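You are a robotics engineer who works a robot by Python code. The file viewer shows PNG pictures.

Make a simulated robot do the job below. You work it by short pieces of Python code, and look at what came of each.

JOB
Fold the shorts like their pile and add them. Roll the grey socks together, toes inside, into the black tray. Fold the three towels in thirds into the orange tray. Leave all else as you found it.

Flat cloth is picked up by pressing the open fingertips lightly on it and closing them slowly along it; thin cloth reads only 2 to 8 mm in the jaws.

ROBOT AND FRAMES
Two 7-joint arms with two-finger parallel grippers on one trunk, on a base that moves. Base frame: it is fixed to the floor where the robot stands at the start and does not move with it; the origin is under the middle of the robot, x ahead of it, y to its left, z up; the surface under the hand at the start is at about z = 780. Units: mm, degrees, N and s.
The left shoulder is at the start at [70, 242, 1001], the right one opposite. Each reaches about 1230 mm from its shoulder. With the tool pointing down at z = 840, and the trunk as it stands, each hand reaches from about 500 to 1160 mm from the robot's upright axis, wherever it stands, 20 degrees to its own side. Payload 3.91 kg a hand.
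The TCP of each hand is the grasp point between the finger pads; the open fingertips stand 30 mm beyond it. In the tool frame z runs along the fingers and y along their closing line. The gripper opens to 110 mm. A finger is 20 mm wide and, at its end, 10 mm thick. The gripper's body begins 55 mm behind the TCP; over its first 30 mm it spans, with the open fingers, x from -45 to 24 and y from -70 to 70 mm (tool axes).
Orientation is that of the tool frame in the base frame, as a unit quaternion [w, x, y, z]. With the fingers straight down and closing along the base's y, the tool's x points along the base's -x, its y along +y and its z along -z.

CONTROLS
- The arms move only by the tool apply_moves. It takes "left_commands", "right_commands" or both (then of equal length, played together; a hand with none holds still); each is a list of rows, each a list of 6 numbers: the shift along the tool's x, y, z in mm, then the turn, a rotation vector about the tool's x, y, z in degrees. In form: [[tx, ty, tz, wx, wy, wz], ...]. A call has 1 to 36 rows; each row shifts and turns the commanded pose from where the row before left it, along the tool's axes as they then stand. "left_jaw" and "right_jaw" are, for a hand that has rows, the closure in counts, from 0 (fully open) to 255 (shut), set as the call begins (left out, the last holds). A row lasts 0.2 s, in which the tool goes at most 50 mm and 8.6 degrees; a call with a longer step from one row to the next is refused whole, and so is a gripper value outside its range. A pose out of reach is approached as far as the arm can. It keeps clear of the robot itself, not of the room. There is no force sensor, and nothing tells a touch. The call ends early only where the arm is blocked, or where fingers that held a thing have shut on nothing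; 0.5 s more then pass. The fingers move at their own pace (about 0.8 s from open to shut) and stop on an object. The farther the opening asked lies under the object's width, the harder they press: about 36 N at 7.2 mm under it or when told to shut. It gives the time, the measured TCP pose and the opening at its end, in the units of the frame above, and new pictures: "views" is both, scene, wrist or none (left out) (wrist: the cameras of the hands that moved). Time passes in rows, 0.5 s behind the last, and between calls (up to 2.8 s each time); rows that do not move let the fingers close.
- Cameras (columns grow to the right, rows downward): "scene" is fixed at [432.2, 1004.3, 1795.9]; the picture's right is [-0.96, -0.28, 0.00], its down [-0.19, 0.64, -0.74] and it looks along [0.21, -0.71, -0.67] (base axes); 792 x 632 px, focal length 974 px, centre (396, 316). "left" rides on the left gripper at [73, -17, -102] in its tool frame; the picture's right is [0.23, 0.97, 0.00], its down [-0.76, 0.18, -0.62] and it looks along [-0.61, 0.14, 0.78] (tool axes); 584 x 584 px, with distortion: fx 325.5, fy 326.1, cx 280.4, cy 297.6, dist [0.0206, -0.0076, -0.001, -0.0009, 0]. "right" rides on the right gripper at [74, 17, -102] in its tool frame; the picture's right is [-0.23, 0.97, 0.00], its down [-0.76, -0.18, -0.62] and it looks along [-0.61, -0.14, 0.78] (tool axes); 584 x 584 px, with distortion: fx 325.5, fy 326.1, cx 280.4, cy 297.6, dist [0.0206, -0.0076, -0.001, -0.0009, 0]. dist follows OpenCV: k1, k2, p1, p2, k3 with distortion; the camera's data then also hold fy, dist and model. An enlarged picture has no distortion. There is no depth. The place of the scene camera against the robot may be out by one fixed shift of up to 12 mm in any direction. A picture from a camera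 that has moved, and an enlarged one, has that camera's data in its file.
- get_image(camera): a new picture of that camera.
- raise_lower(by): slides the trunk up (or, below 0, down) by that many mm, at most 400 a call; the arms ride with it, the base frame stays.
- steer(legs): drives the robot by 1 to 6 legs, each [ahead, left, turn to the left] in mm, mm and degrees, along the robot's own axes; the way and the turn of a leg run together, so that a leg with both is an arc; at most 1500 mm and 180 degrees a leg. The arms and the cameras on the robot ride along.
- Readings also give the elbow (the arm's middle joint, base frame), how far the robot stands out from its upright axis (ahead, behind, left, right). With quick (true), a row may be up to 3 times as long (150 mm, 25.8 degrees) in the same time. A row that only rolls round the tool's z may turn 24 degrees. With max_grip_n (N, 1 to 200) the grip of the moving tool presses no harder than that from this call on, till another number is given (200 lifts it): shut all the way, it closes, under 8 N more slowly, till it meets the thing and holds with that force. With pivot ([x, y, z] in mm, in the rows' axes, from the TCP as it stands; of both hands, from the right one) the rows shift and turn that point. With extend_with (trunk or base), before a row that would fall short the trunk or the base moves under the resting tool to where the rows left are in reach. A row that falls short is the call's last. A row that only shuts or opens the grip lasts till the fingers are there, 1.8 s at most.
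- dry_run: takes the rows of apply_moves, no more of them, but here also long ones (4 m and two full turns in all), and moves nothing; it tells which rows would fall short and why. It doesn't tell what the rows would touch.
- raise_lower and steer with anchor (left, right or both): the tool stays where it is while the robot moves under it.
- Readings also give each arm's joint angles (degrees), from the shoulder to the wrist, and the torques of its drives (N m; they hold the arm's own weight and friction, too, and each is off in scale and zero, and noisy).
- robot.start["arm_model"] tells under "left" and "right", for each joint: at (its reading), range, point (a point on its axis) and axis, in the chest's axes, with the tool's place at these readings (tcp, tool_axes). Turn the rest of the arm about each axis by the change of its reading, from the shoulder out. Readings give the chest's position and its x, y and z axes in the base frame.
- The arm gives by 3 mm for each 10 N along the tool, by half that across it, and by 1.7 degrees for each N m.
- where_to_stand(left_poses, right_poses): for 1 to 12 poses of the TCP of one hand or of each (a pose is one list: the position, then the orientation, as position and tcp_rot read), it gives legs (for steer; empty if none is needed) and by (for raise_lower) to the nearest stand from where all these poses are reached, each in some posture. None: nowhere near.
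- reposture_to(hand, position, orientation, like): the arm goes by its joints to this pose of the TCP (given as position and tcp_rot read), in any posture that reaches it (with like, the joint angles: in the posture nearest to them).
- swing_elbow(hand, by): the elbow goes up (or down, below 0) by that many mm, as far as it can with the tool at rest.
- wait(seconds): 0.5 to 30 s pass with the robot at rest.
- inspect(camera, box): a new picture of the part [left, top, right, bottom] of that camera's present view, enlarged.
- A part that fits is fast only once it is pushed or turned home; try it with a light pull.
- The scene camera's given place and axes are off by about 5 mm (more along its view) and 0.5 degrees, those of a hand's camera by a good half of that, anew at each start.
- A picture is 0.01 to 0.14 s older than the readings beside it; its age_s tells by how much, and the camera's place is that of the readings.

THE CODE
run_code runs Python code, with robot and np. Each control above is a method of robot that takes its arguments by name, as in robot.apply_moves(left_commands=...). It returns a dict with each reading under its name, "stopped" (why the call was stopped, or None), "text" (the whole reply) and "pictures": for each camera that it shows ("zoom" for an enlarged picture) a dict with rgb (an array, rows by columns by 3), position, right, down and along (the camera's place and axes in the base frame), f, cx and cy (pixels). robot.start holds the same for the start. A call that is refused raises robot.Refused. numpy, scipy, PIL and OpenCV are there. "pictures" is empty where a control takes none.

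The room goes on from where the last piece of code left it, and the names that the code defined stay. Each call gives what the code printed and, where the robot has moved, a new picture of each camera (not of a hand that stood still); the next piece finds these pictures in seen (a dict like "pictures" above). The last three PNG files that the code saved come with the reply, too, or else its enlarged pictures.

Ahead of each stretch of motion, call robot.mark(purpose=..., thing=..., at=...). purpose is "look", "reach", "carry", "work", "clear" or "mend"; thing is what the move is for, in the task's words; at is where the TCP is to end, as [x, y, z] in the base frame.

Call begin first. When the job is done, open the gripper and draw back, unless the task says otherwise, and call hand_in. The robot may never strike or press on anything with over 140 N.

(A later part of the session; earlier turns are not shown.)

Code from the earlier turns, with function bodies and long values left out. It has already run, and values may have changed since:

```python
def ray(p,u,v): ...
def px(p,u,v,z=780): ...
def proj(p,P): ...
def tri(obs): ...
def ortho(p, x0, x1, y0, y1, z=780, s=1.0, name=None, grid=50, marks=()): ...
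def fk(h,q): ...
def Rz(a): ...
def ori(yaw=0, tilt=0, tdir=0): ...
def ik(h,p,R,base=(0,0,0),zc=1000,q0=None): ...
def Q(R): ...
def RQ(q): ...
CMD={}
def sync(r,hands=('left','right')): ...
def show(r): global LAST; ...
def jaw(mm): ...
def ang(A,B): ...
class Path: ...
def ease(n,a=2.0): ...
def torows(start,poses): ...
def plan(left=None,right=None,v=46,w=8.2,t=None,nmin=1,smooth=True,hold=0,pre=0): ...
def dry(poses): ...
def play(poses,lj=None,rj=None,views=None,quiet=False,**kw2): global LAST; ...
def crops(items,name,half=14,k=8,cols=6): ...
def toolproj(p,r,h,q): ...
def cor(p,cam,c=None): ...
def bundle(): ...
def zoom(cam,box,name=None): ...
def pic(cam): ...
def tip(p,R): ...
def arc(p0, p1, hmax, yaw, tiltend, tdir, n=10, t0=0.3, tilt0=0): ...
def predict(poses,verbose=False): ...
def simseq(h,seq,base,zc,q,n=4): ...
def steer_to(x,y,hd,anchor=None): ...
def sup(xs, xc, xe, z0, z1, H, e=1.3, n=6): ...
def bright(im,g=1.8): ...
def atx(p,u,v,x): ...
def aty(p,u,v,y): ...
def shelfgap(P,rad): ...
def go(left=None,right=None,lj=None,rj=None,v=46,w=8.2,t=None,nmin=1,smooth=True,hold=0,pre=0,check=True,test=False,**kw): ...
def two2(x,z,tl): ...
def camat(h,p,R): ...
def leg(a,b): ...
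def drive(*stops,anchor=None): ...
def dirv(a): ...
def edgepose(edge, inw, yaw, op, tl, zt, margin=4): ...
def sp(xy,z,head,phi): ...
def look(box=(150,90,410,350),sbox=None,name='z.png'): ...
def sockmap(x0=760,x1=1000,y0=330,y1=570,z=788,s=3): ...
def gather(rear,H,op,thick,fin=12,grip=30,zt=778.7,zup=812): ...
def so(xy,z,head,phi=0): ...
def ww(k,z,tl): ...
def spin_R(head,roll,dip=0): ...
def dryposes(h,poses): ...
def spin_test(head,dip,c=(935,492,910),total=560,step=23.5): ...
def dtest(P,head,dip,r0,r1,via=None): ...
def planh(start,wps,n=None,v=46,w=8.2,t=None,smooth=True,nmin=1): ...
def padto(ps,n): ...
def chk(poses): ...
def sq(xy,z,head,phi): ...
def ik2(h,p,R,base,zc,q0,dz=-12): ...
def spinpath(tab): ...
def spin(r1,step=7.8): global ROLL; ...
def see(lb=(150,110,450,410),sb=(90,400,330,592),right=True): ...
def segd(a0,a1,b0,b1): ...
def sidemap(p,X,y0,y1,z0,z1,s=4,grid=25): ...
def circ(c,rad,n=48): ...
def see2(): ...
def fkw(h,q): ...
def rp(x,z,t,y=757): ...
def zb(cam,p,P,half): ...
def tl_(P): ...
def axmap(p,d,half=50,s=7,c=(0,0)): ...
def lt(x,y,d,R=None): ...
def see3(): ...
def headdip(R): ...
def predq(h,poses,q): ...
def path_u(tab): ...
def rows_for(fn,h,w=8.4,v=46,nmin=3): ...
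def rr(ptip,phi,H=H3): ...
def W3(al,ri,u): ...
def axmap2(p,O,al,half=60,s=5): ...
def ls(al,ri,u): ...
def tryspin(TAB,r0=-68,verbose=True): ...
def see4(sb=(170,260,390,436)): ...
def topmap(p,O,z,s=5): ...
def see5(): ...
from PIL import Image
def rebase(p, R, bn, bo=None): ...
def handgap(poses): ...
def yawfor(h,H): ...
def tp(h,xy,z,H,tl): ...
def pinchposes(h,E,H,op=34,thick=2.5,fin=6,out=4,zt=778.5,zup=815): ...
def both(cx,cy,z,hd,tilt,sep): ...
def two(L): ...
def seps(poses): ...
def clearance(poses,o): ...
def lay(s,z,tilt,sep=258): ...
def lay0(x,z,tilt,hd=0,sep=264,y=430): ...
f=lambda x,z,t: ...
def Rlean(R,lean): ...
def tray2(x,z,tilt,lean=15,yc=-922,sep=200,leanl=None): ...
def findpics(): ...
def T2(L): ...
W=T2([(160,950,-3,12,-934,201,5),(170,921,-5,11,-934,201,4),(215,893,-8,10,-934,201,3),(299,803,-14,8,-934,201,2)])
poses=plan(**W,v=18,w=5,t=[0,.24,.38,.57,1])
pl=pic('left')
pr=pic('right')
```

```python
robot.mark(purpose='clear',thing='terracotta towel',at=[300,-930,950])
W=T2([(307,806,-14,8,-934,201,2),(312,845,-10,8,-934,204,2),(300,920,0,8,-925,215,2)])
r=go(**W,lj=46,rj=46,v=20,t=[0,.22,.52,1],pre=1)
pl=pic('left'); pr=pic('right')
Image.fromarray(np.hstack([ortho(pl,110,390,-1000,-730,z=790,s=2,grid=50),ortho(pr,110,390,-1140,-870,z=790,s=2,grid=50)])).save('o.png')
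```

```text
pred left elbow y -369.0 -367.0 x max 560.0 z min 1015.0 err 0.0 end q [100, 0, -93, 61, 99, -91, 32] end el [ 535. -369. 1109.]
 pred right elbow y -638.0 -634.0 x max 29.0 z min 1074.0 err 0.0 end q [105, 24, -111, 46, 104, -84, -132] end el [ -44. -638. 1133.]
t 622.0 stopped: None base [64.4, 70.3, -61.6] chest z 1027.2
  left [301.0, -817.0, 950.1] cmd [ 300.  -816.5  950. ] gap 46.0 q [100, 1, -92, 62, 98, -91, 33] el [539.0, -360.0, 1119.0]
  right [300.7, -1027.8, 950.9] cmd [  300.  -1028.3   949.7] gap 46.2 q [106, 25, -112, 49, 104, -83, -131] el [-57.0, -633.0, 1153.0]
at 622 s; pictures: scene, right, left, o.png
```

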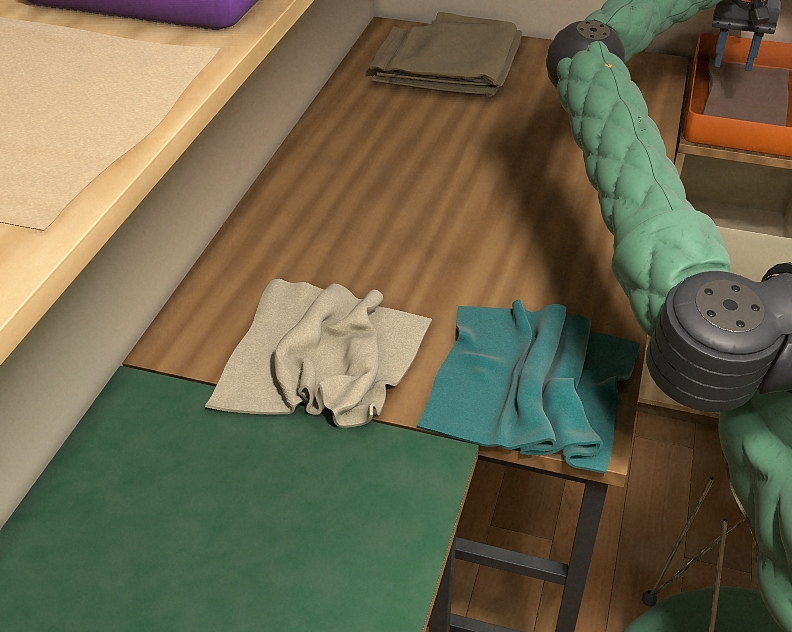

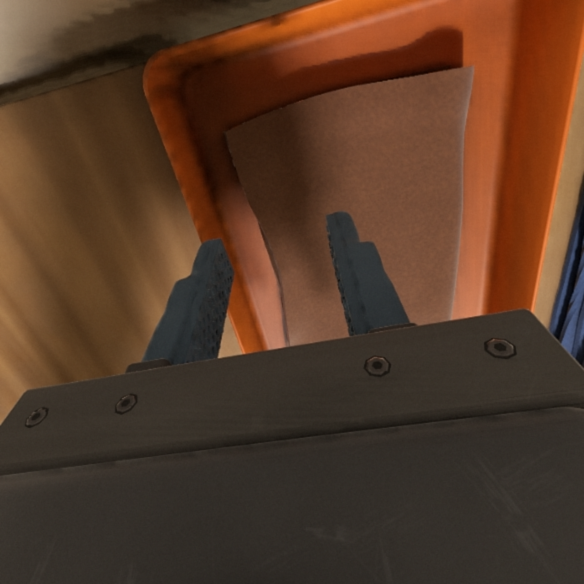

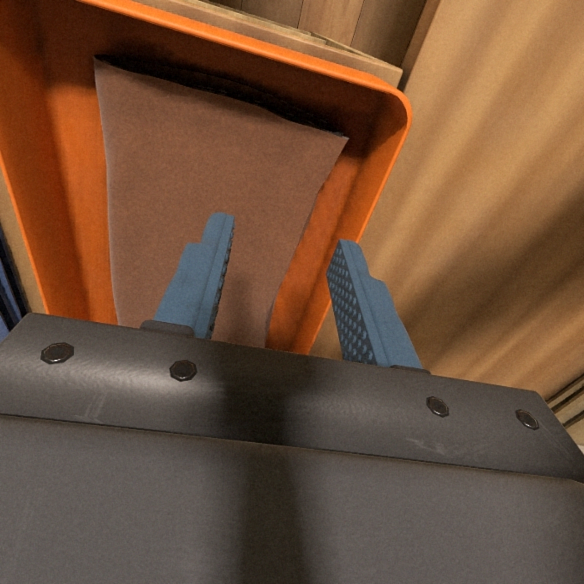

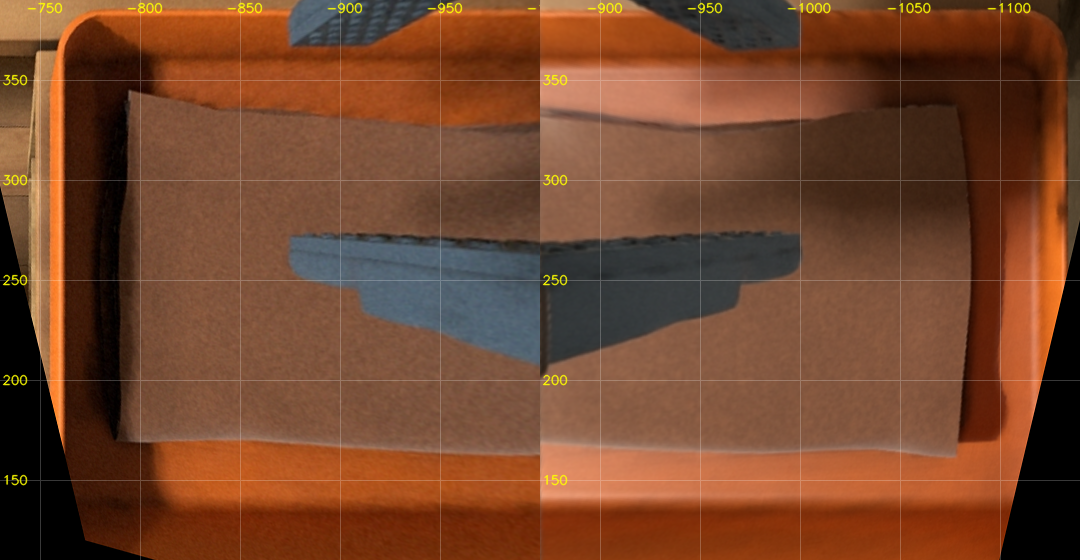

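```python
zc=zoom('scene',[195,260,445,440],'z.png'); zt2=zoom('scene',[405,285,655,480],'z2.png')
Image.fromarray(np.hstack([ortho(zc,660,1020,-160,220,z=783,s=1.8,grid=50),ortho(zt2,350,710,-190,190,z=783,s=1.8,grid=50)])).save('o.png')
```

```text
at 622 s; pictures: z.png, z2.png, o.png
```

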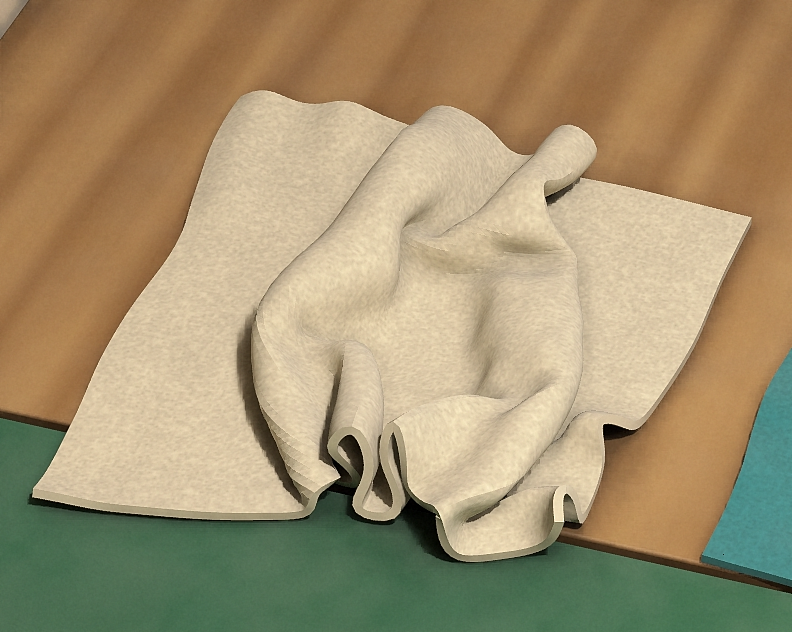

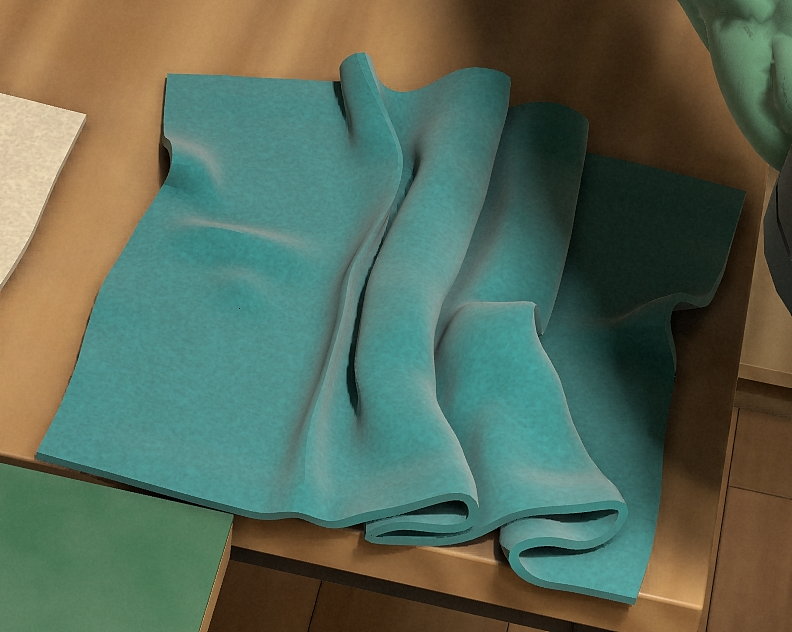

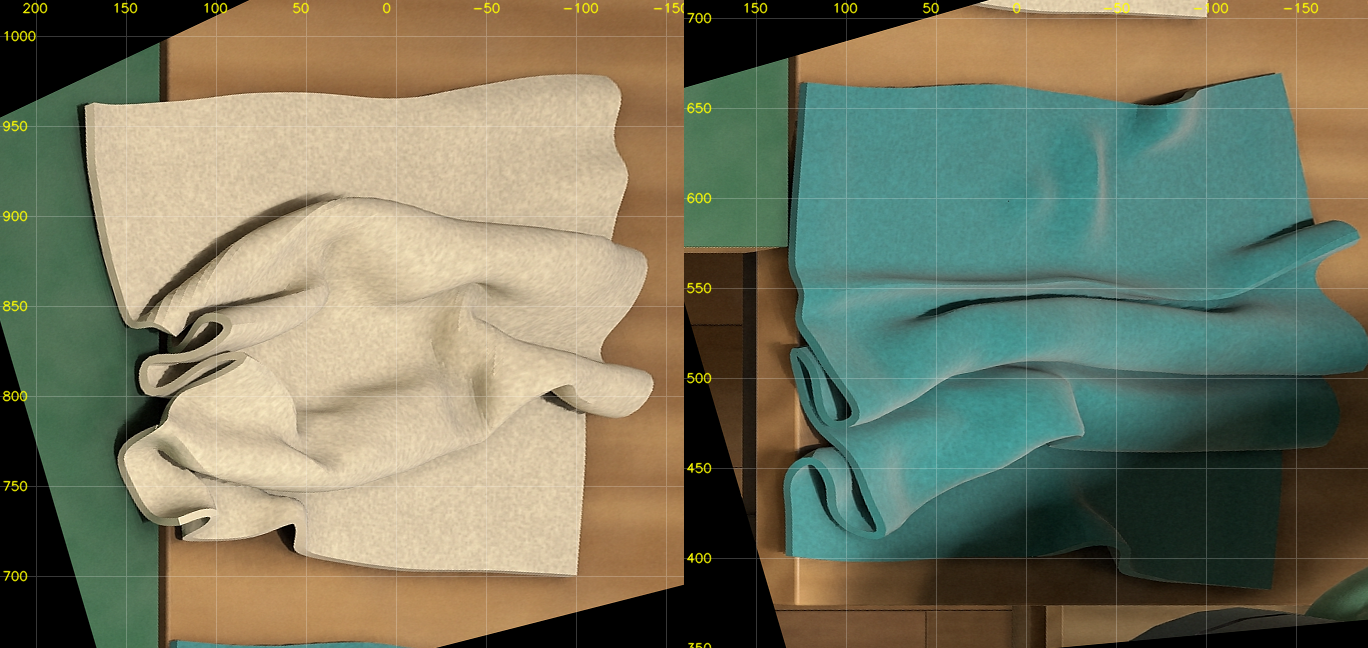

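```python
BN=(45,-105,0)
hl=rebase(*tp('left',(948,157),900,180,3),BN); hr=rebase(*tp('right',(958,-104),900,180,3),BN)
print(hl[0],hr[0])
robot.mark(purpose='reach',thing='cream towel',at=[958,-104,930])
poses=plan(left=[hl],right=[hr],v=44,w=8)
o=chk(poses); print(handgap(poses).min(),clearance(poses,o))
r=play(poses,lj=36,rj=36,quiet=True)
if not r['stopped']: r=steer_to(*BN)
pl=pic('left'); pr=pic('right')
Image.fromarray(np.hstack([ortho(pl,880,1020,90,220,z=783,s=4,grid=20),ortho(pr,880,1020,-170,-40,z=783,s=4,grid=20)])).save('o.png')
```

```text
[ 725.10335432 -600.790236    929.95888604] [ 500.27131889 -733.72464029  929.95888604]
left 13 rows max 43.4 5.6
right 13 rows max 32.4 5.7
 pred left elbow y -365.0 -116.0 x max 801.0 z min 1075.0 err 0.0 end q [97, 40, -91, 80, 97, -97, -49] end el [ 801. -116. 1075.]
 pred right elbow y -638.0 -609.0 x max 27.0 z min 1137.0 err 0.0 end q [110, 16, -113, 72, 117, -82, -40] end el [  27. -609. 1187.]
every row is in reach
85.0 [174. 331.]
t 628.9 stopped: None base [40.6, -107.7, 0.4] chest z 1027.2
  left [947.7, 163.0, 930.7] cmd [947.7 163.  930.7] gap 35.0 q [98, 40, -91, 81, 97, -96, -48] el [545.0, 460.0, 1087.0]
  right [959.3, -97.8, 930.4] cmd [959.3 -97.8 930.4] gap 35.4 q [111, 16, -114, 73, 116, -82, -40] el [619.0, -463.0, 1202.0]
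[990.0, 270.0, 650.0, 460.0]
at 629 s; pictures: scene, right, left, o.png
```

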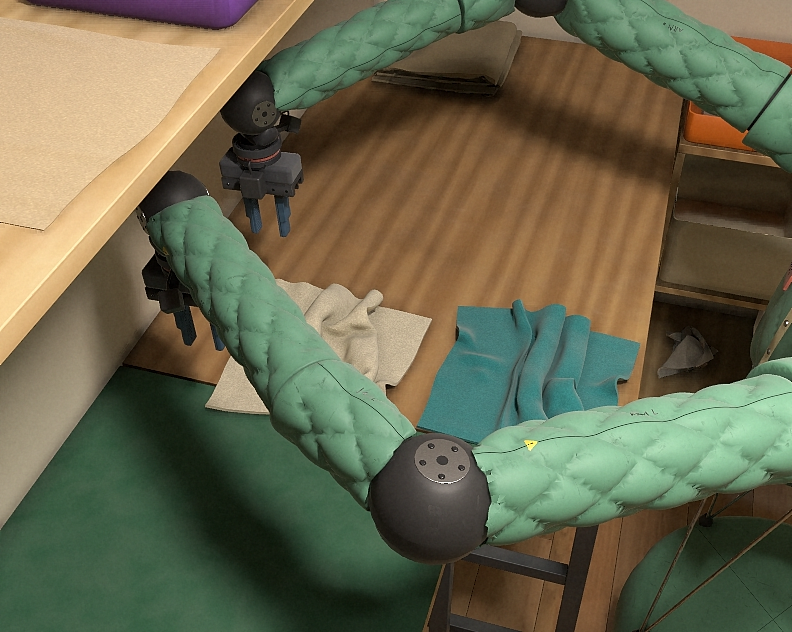

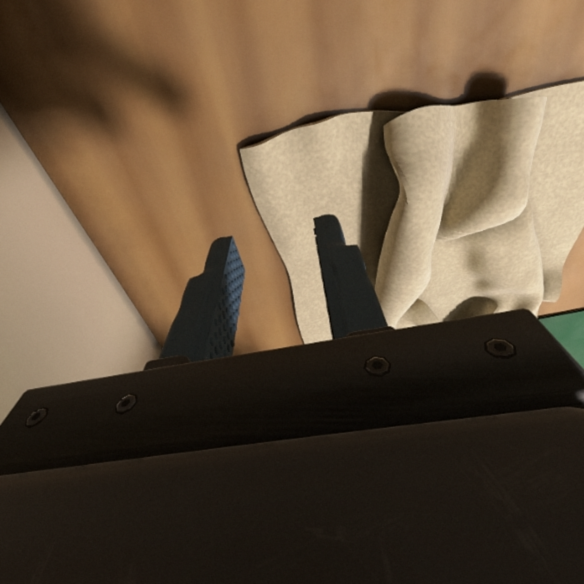

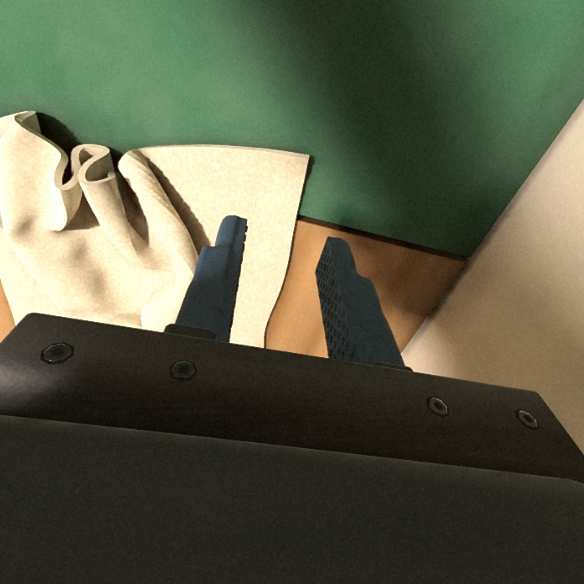

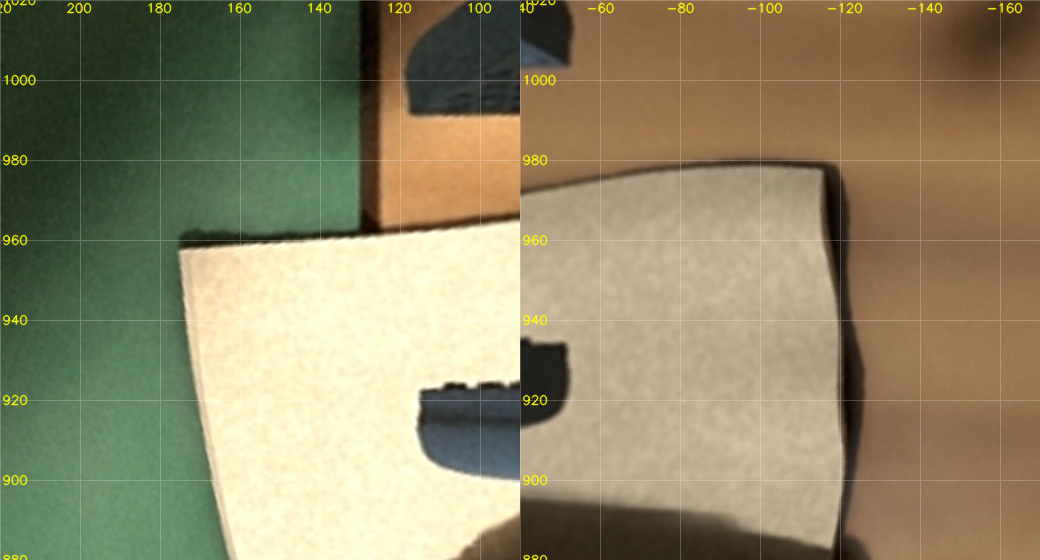

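```python
PL=pinchposes('left',(959,158),184,op=35,thick=3); PR=pinchposes('right',(979,-102),182,op=35,thick=3)
r=go(left=[PL[0],PL[1]],right=[PR[0],PR[1]],v=26,t=[0,.6,1],quiet=True)
print('press',[round(r[h+'_position'][2]-CMD[h][0][2],1) for h in('left','right')])
z=zoom('left',[190,150,350,310]); z2=zoom('right',[200,150,360,310])
Image.fromarray(np.hstack([z['rgb'],z2['rgb']])).save('z.png')
```

```text
pred left elbow y 453.0 454.0 x max 556.0 z min 1024.0 err 0.0 end q [91, 39, -94, 80, 94, -90, -46] end el [ 556.  453. 1024.]
 pred right elbow y -454.0 -449.0 x max 642.0 z min 1124.0 err 0.0 end q [103, 15, -116, 70, 114, -77, -43] end el [ 642. -449. 1124.]
press [np.float64(1.8), np.float64(2.0)]
at 631 s; pictures: scene, right, left, z.png
```

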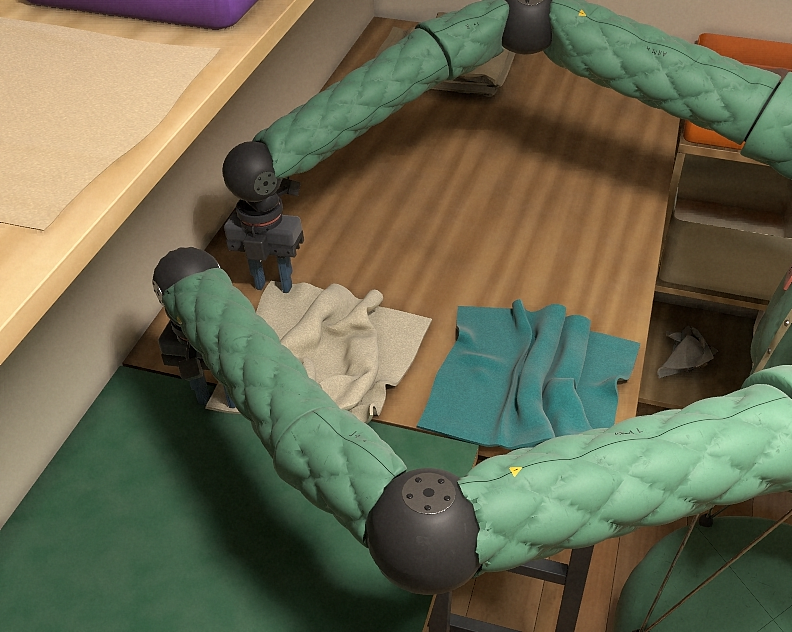

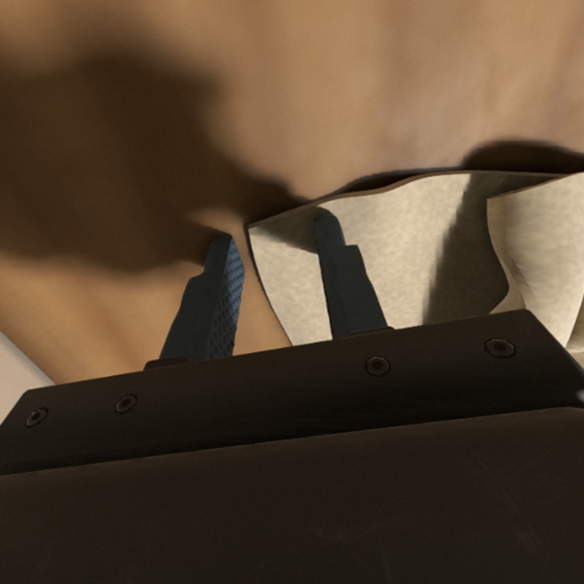

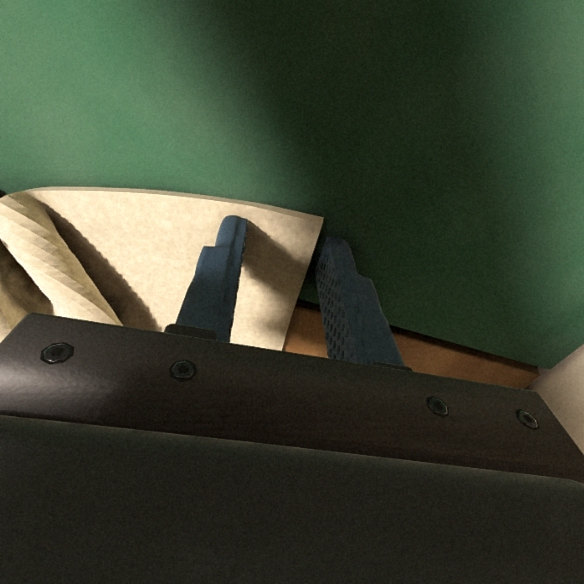

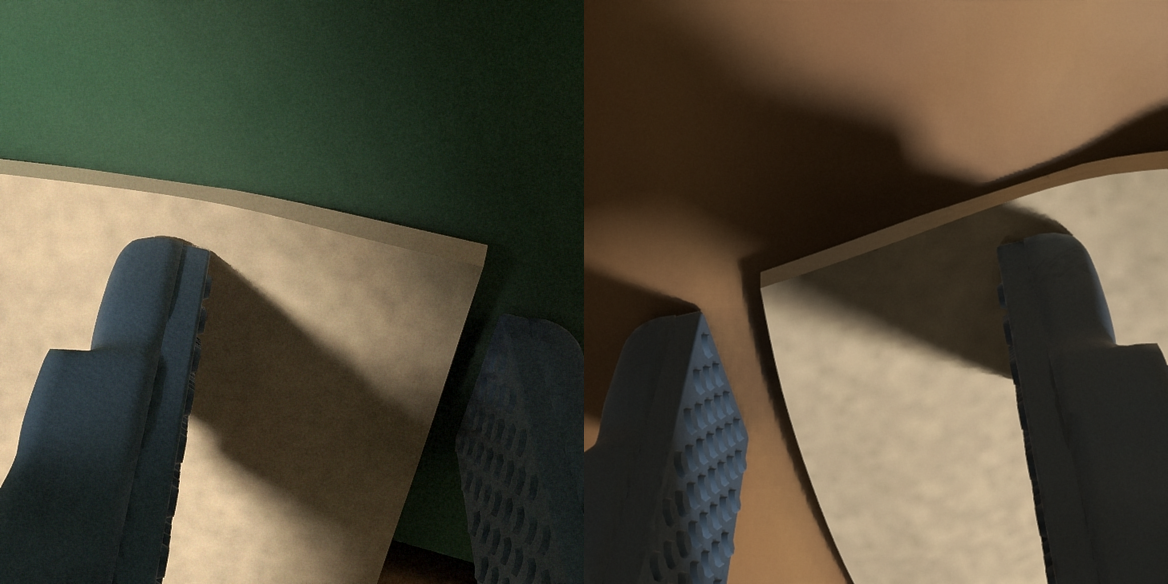

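```python
r=go(left=[PL[2]],right=[PR[2]],lj=0,rj=0,nmin=2,hold=3,check=False,max_grip_n=30)
z=zoom('left',[190,150,350,310]); z2=zoom('right',[200,150,360,310])
Image.fromarray(np.hstack([z['rgb'],z2['rgb']])).save('z.png')
W=two([(905,28,860,3,2,262),(800,25,1040,1,26,262),(715,15,1200,0,48,262),(690,-10,1285,0,54,262)])
poses=plan(**W,v=38,t=[0,.16,.5,.82,1])
o=chk(poses); print(seps(poses),clearance(poses,o))
```

```text
t 632.2 stopped: None base [40.5, -107.7, 0.4] chest z 1027.2
  left [938.5, 155.0, 811.9] cmd [938.8 156.6 809.8] gap 4.1 q [90, 38, -93, 79, 98, -95, -46] el [557.0, 448.0, 1030.0]
  right [958.7, -103.5, 811.8] cmd [ 958.8 -102.7  809.8] gap 4.6 q [102, 15, -115, 69, 117, -82, -44] el [641.0, -450.0, 1128.0]
left 20 rows max 35.1 4.5
right 20 rows max 35.9 4.5
 pred left elbow y 449.0 581.0 x max 560.0 z min 1022.0 err 0.0 end q [121, 55, -74, 123, 78, -94, -24] end el [ 396.  561. 1205.]
 pred right elbow y -619.0 -447.0 x max 644.0 z min 1119.0 err 0.0 end q [150, 34, -107, 119, 88, -76, -6] end el [ 365. -619. 1418.]
every row is in reach
[260. 261. 262. 262. 262. 262. 262. 262. 262. 262. 262. 262. 262. 262.
 262. 262. 262. 262. 262. 262.] [74. 74.]
at 632 s; pictures: scene, right, left, z.png
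```

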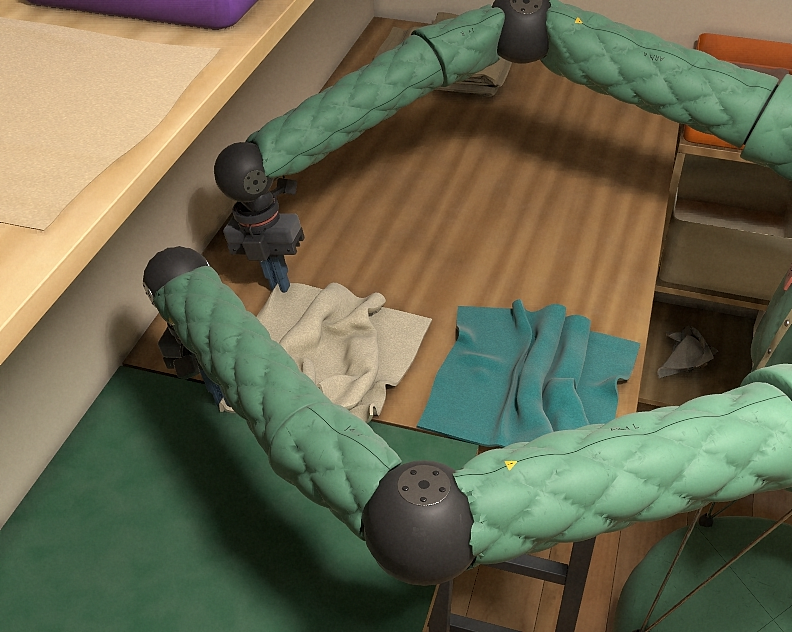

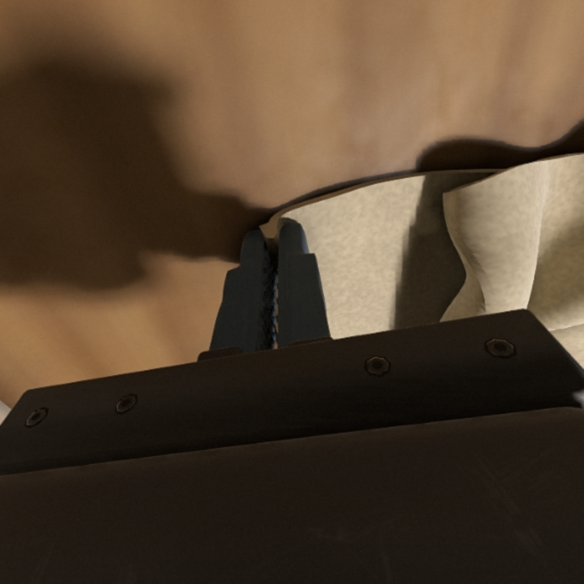

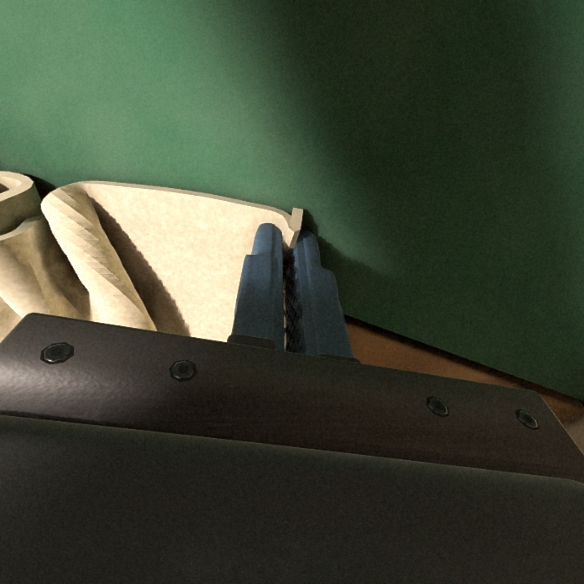

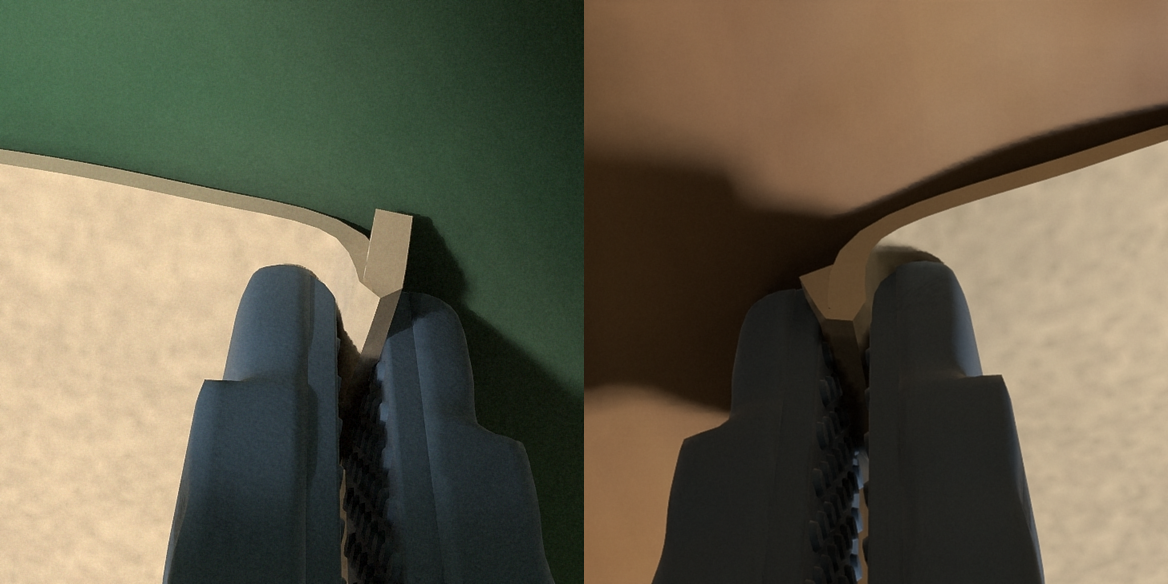

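```python
robot.mark(purpose='carry',thing='cream towel',at=[666,-10,1303])
r=play(poses)
z=zoom('scene',[280,60,560,400],'z.png')
```

```text
t 637.4 stopped: None base [40.6, -107.7, 0.4] chest z 1027.2
  left [665.3, 121.6, 1302.4] cmd [ 665.7  121.  1302.6] gap 4.1 q [123, 56, -76, 125, 78, -93, -23] el [386.0, 564.0, 1219.0]
  right [665.5, -140.0, 1301.9] cmd [ 665.7 -141.  1302.6] gap 3.9 q [152, 34, -109, 120, 88, -75, -4] el [352.0, -619.0, 1435.9]
at 638 s; pictures: scene, right, left, z.png
```

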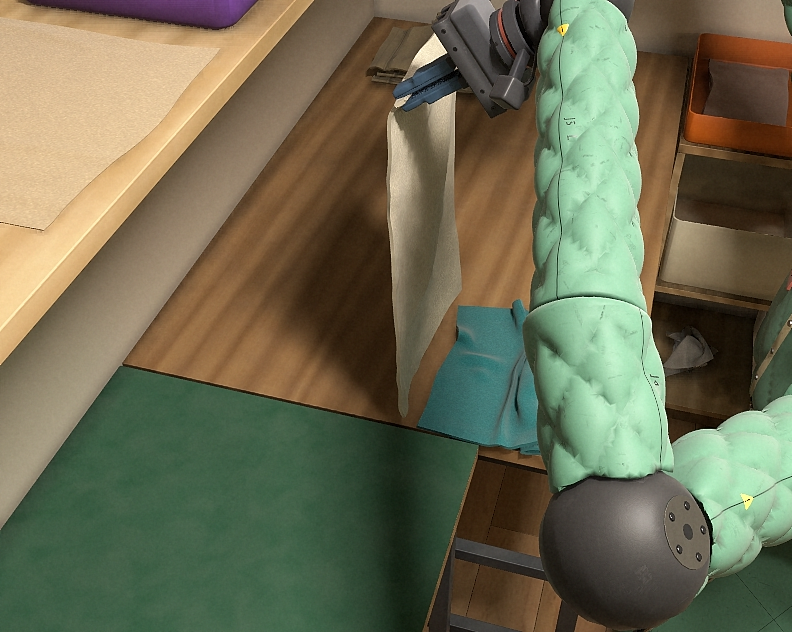

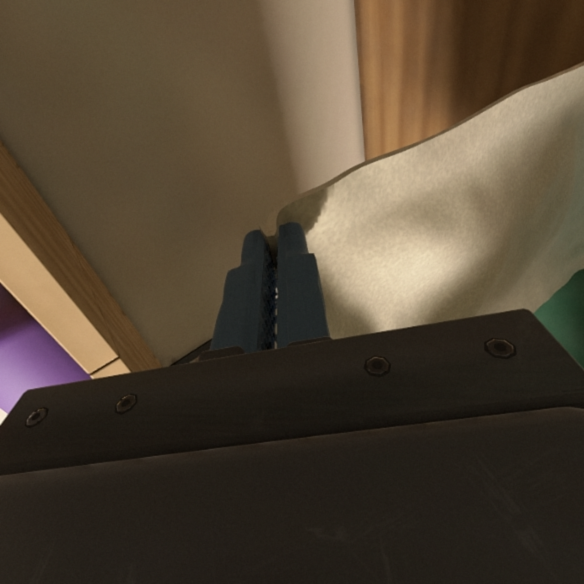

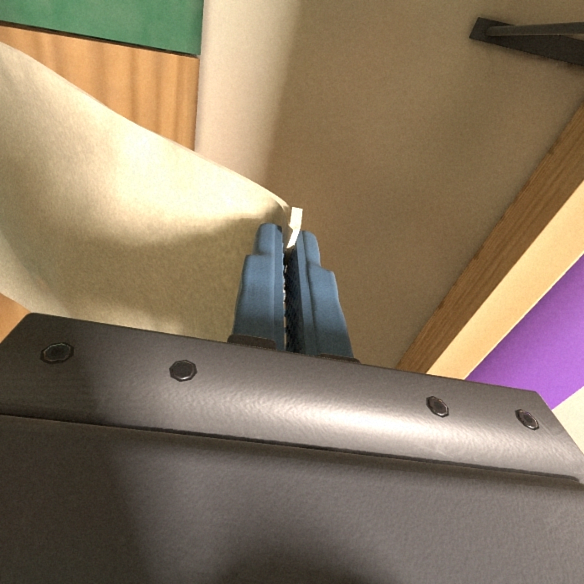

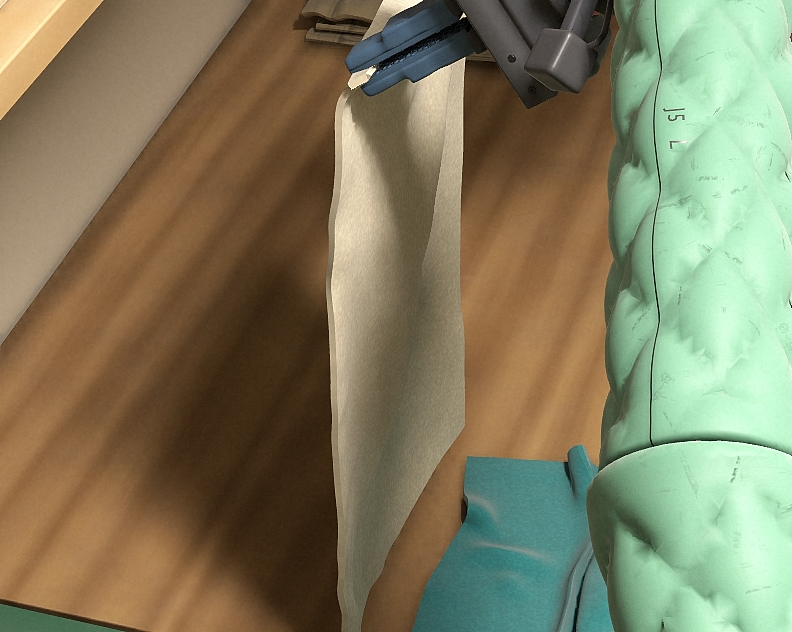

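```python
ps=pic('scene')
print([aty(ps,403,417,y).round() for y in (125,135,145)],[aty(ps,461,289,y).round() for y in (-146,-156,-166)])
z=zoom('scene',[360,330,460,430],'z.png')
def ly(x,z,tilt,y=-340,sep=264,hd=0): return (x,y,z,hd,tilt,sep)
W=two([ly(675,1292,54,-200),ly(600,1292,52,-325),ly(520,1280,48)])
poses=plan(**W,v=36)
o=chk(poses); print(seps(poses),clearance(poses,o))
```

```text
[array([683., 125., 798.]), array([680., 135., 809.]), array([677., 145., 821.])] [array([ 667., -146.,  815.]), array([ 669., -156.,  807.]), array([ 671., -166.,  798.])]
left 16 rows max 33.9 1.5
right 16 rows max 34.1 1.5
 pred left elbow y 270.0 557.0 x max 509.0 z min 1214.0 err 0.0 end q [132, 18, -73, 120, 93, -106, 11] end el [ 498.  270. 1379.]
 pred right elbow y -865.0 -624.0 x max 353.0 z min 1177.0 err 0.0 end q [166, 76, -108, 132, 101, -93, -34] end el [ 174. -865. 1177.]
every row is in reach
[262. 262. 262. 262. 263. 263. 263. 263. 263. 263. 264. 264. 264. 264.
 264. 264.] [73. 73.]
at 642 s; pictures: scene, z.png
```

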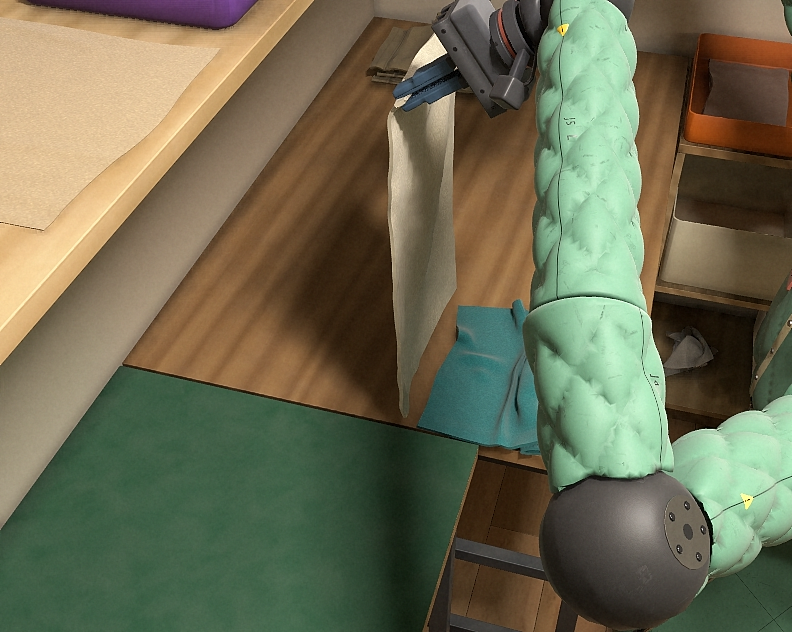

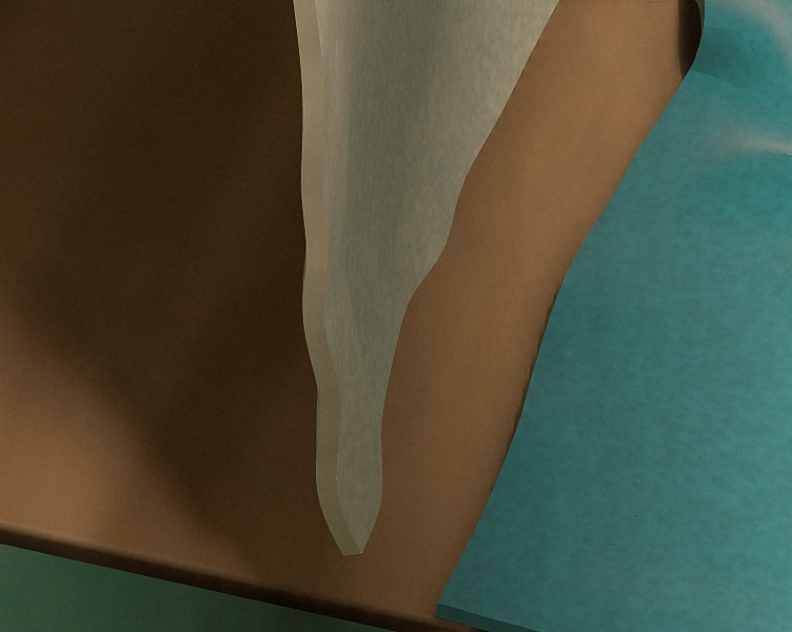

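```python
Wa=two([ly(678,1292,54,-200),ly(610,1290,52,-325),ly(548,1274,49)])
pa=plan(**Wa,v=36)
Wb=two([ly(572,1253,49),ly(645,1232,48),ly(985,925,20)])
pb={h:planh(pa[h][-1],Wb[h],n=26,t=[0,.1,.3,1]) for h in pa}
poses={h:pa[h]+pb[h] for h in pa}
o=chk(poses); print(seps(poses),clearance(poses,o),o['right'][:,4].max())
print(np.array([p+30*R[:,2] for p,R in pb['left']]).round()[:12])
```

```text
left 41 rows max 36.1 1.7
right 41 rows max 36.1 1.7
 pred left elbow y 217.0 556.0 x max 646.0 z min 1103.0 err 0.0 end q [99, 12, -92, 75, 81, -83, -27] end el [ 646.  217. 1103.]
 pred right elbow y -864.0 -624.0 x max 477.0 z min 1174.0 err 0.0 end q [120, 46, -124, 87, 99, -64, -53] end el [ 477. -715. 1198.]
every row is in reach
[262. 262. 262. 263. 263. 263. 263. 263. 263. 263. 264. 264. 264. 264.
 264. 264. 264. 264. 264. 264. 264. 264. 264. 264. 264. 264. 264. 264.
 264. 264. 264. 264. 264. 264. 264. 264. 264. 264. 264. 264. 264.] [50. 50.] 164.34058321509926
[[ 550. -208. 1271.]
 [ 557. -208. 1264.]
 [ 567. -208. 1256.]
 [ 579. -208. 1250.]
 [ 593. -208. 1245.]
 [ 608. -208. 1242.]
 [ 625. -208. 1238.]
 [ 642. -208. 1233.]
 [ 658. -208. 1226.]
 [ 675. -208. 1217.]
 [ 693. -208. 1207.]
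 [ 711. -208. 1195.]]
at 642 s; pictures: scene
```

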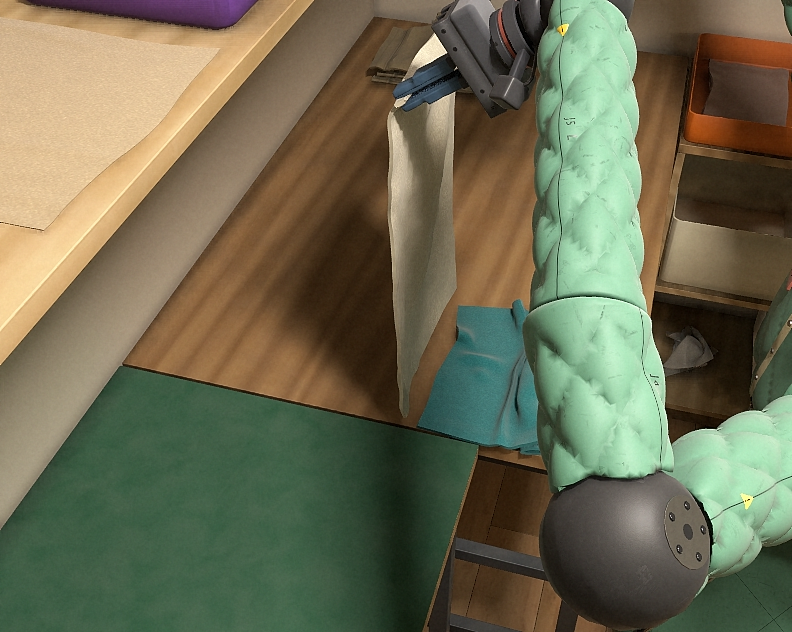

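```python
robot.mark(purpose='carry',thing='cream towel',at=[525,-340,1294])
r=play(pa,quiet=True)
if not r['stopped']:
    robot.mark(purpose='work',thing='cream towel',at=[975,-340,953])
    r=play(pb)
ps=pic('scene'); pl=pic('left'); pr=pic('right')
z=zoom('scene',[330,130,630,330],'z.png')
Image.fromarray(ortho(z,500,1000,-540,-140,z=783,s=1.5,grid=50)).save('o.png')
```

```text
t 651.5 stopped: None base [40.6, -107.7, 0.4] chest z 1028.1
  left [974.3, -206.9, 953.1] cmd [ 974.7 -208.   953.2] gap 4.1 q [103, 13, -97, 77, 85, -79, -25] el [636.0, 225.0, 1145.0]
  right [974.2, -471.3, 953.1] cmd [ 974.7 -472.   953.2] gap 3.9 q [112, 50, -111, 89, 91, -71, -51] el [474.0, -736.0, 1159.0]
at 652 s; pictures: scene, right, left, z.png, o.png
```

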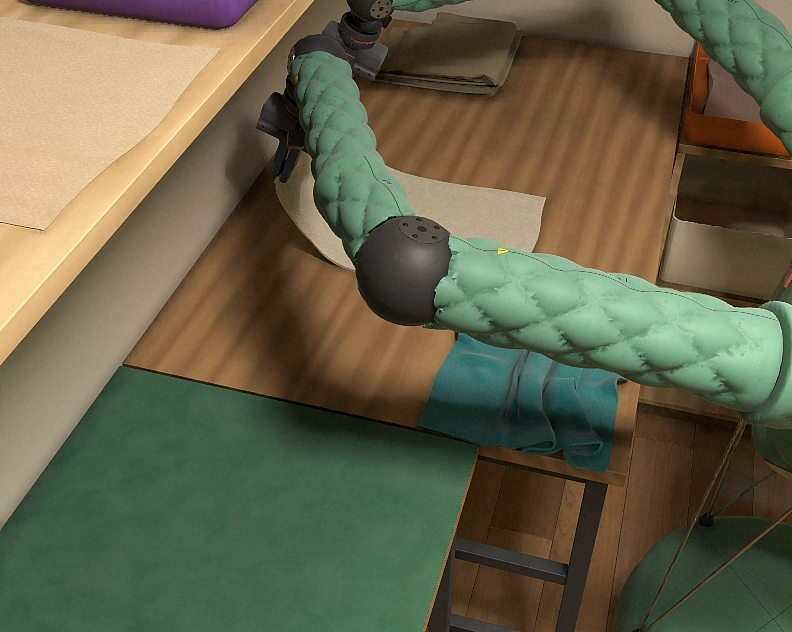

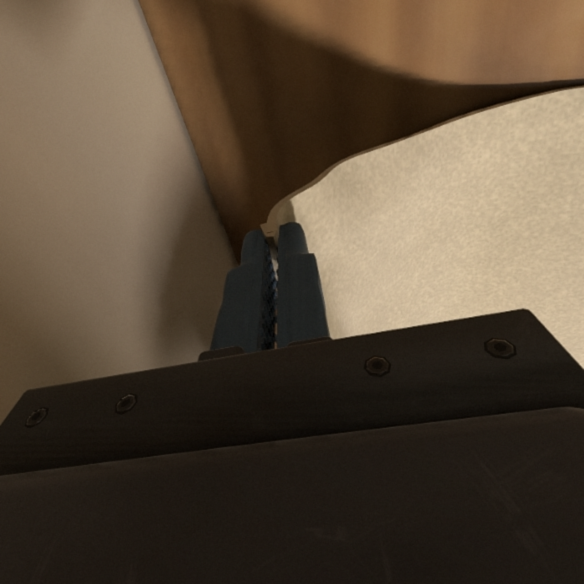

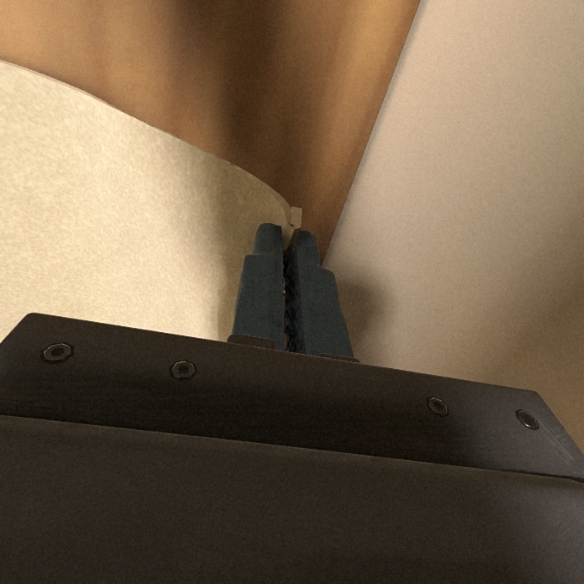

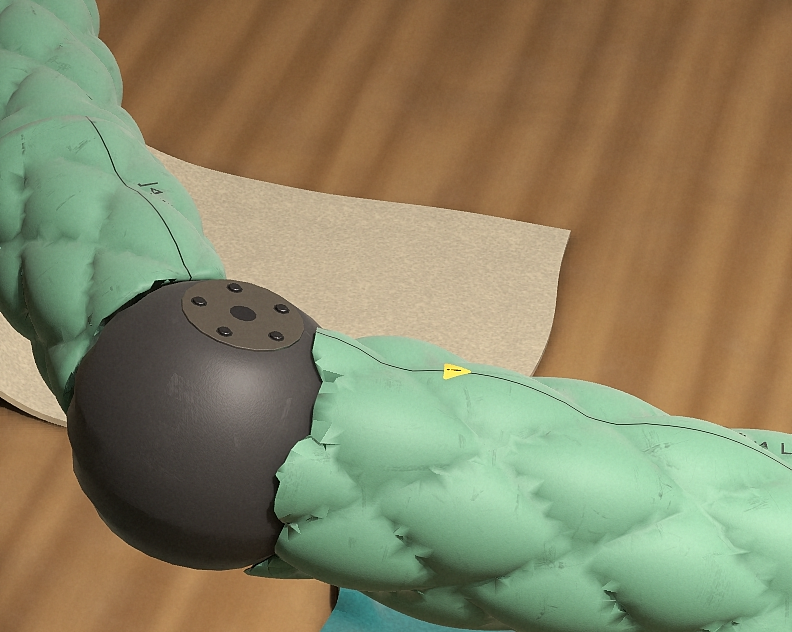

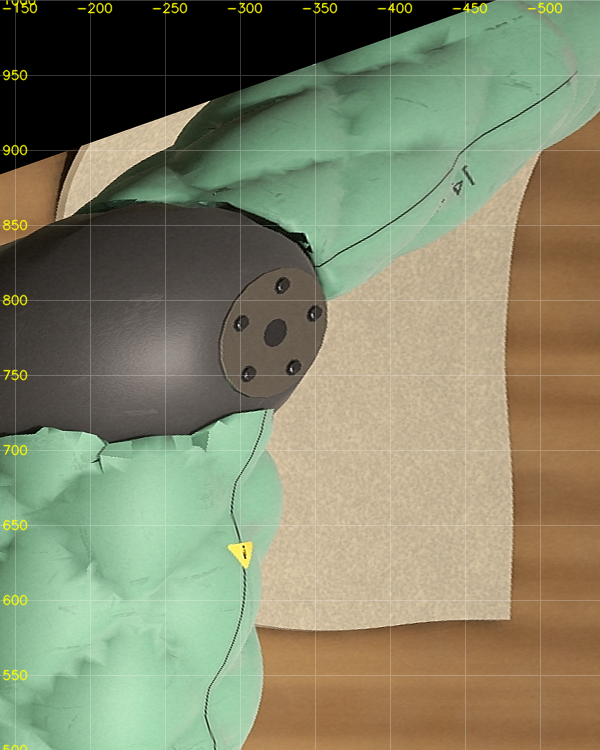

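```python
W=two([ly(975,897,20,-336),ly(931,889,21,-334),ly(787,804,26,-332,266)])
poses=plan(**W,v=22,t=[0,.15,.34,1])
o=chk(poses); print(seps(poses))
r=play(poses)
ps=pic('scene'); pl=pic('left'); pr=pic('right')
Image.fromarray(np.hstack([ortho(pl,550,1000,-290,-110,z=785,s=1.8,grid=50),ortho(pr,550,1000,-550,-370,z=785,s=1.8,grid=50),ortho(ps,550,1000,-520,-150,z=785,s=1.8,grid=50)])).save('o.png')
```

```text
left 15 rows max 21.4 0.6
right 15 rows max 21.4 0.6
 pred left elbow y 215.0 287.0 x max 642.0 z min 1105.0 err 0.0 end q [100, 20, -103, 109, 70, -78, 3] end el [ 630.  287. 1105.]
 pred right elbow y -831.0 -732.0 x max 483.0 z min 1088.0 err 0.0 end q [110, 66, -116, 120, 71, -65, -31] end el [ 360. -831. 1088.]
every row is in reach
[264. 264. 264. 264. 264. 264. 264. 265. 265. 265. 266. 266. 266. 266.
 266.]
t 655.6 stopped: None base [40.6, -107.7, 0.4] chest z 1026.8
  left [773.9, -197.9, 830.1] cmd [ 773.8 -199.   831. ] gap 4.1 q [101, 20, -104, 110, 69, -77, 4] el [626.0, 291.0, 1116.0]
  right [774.1, -463.6, 829.9] cmd [ 773.8 -465.   831. ] gap 3.9 q [110, 67, -116, 121, 70, -65, -30] el [356.0, -831.0, 1097.0]
at 656 s; pictures: scene, right, left, o.png
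```

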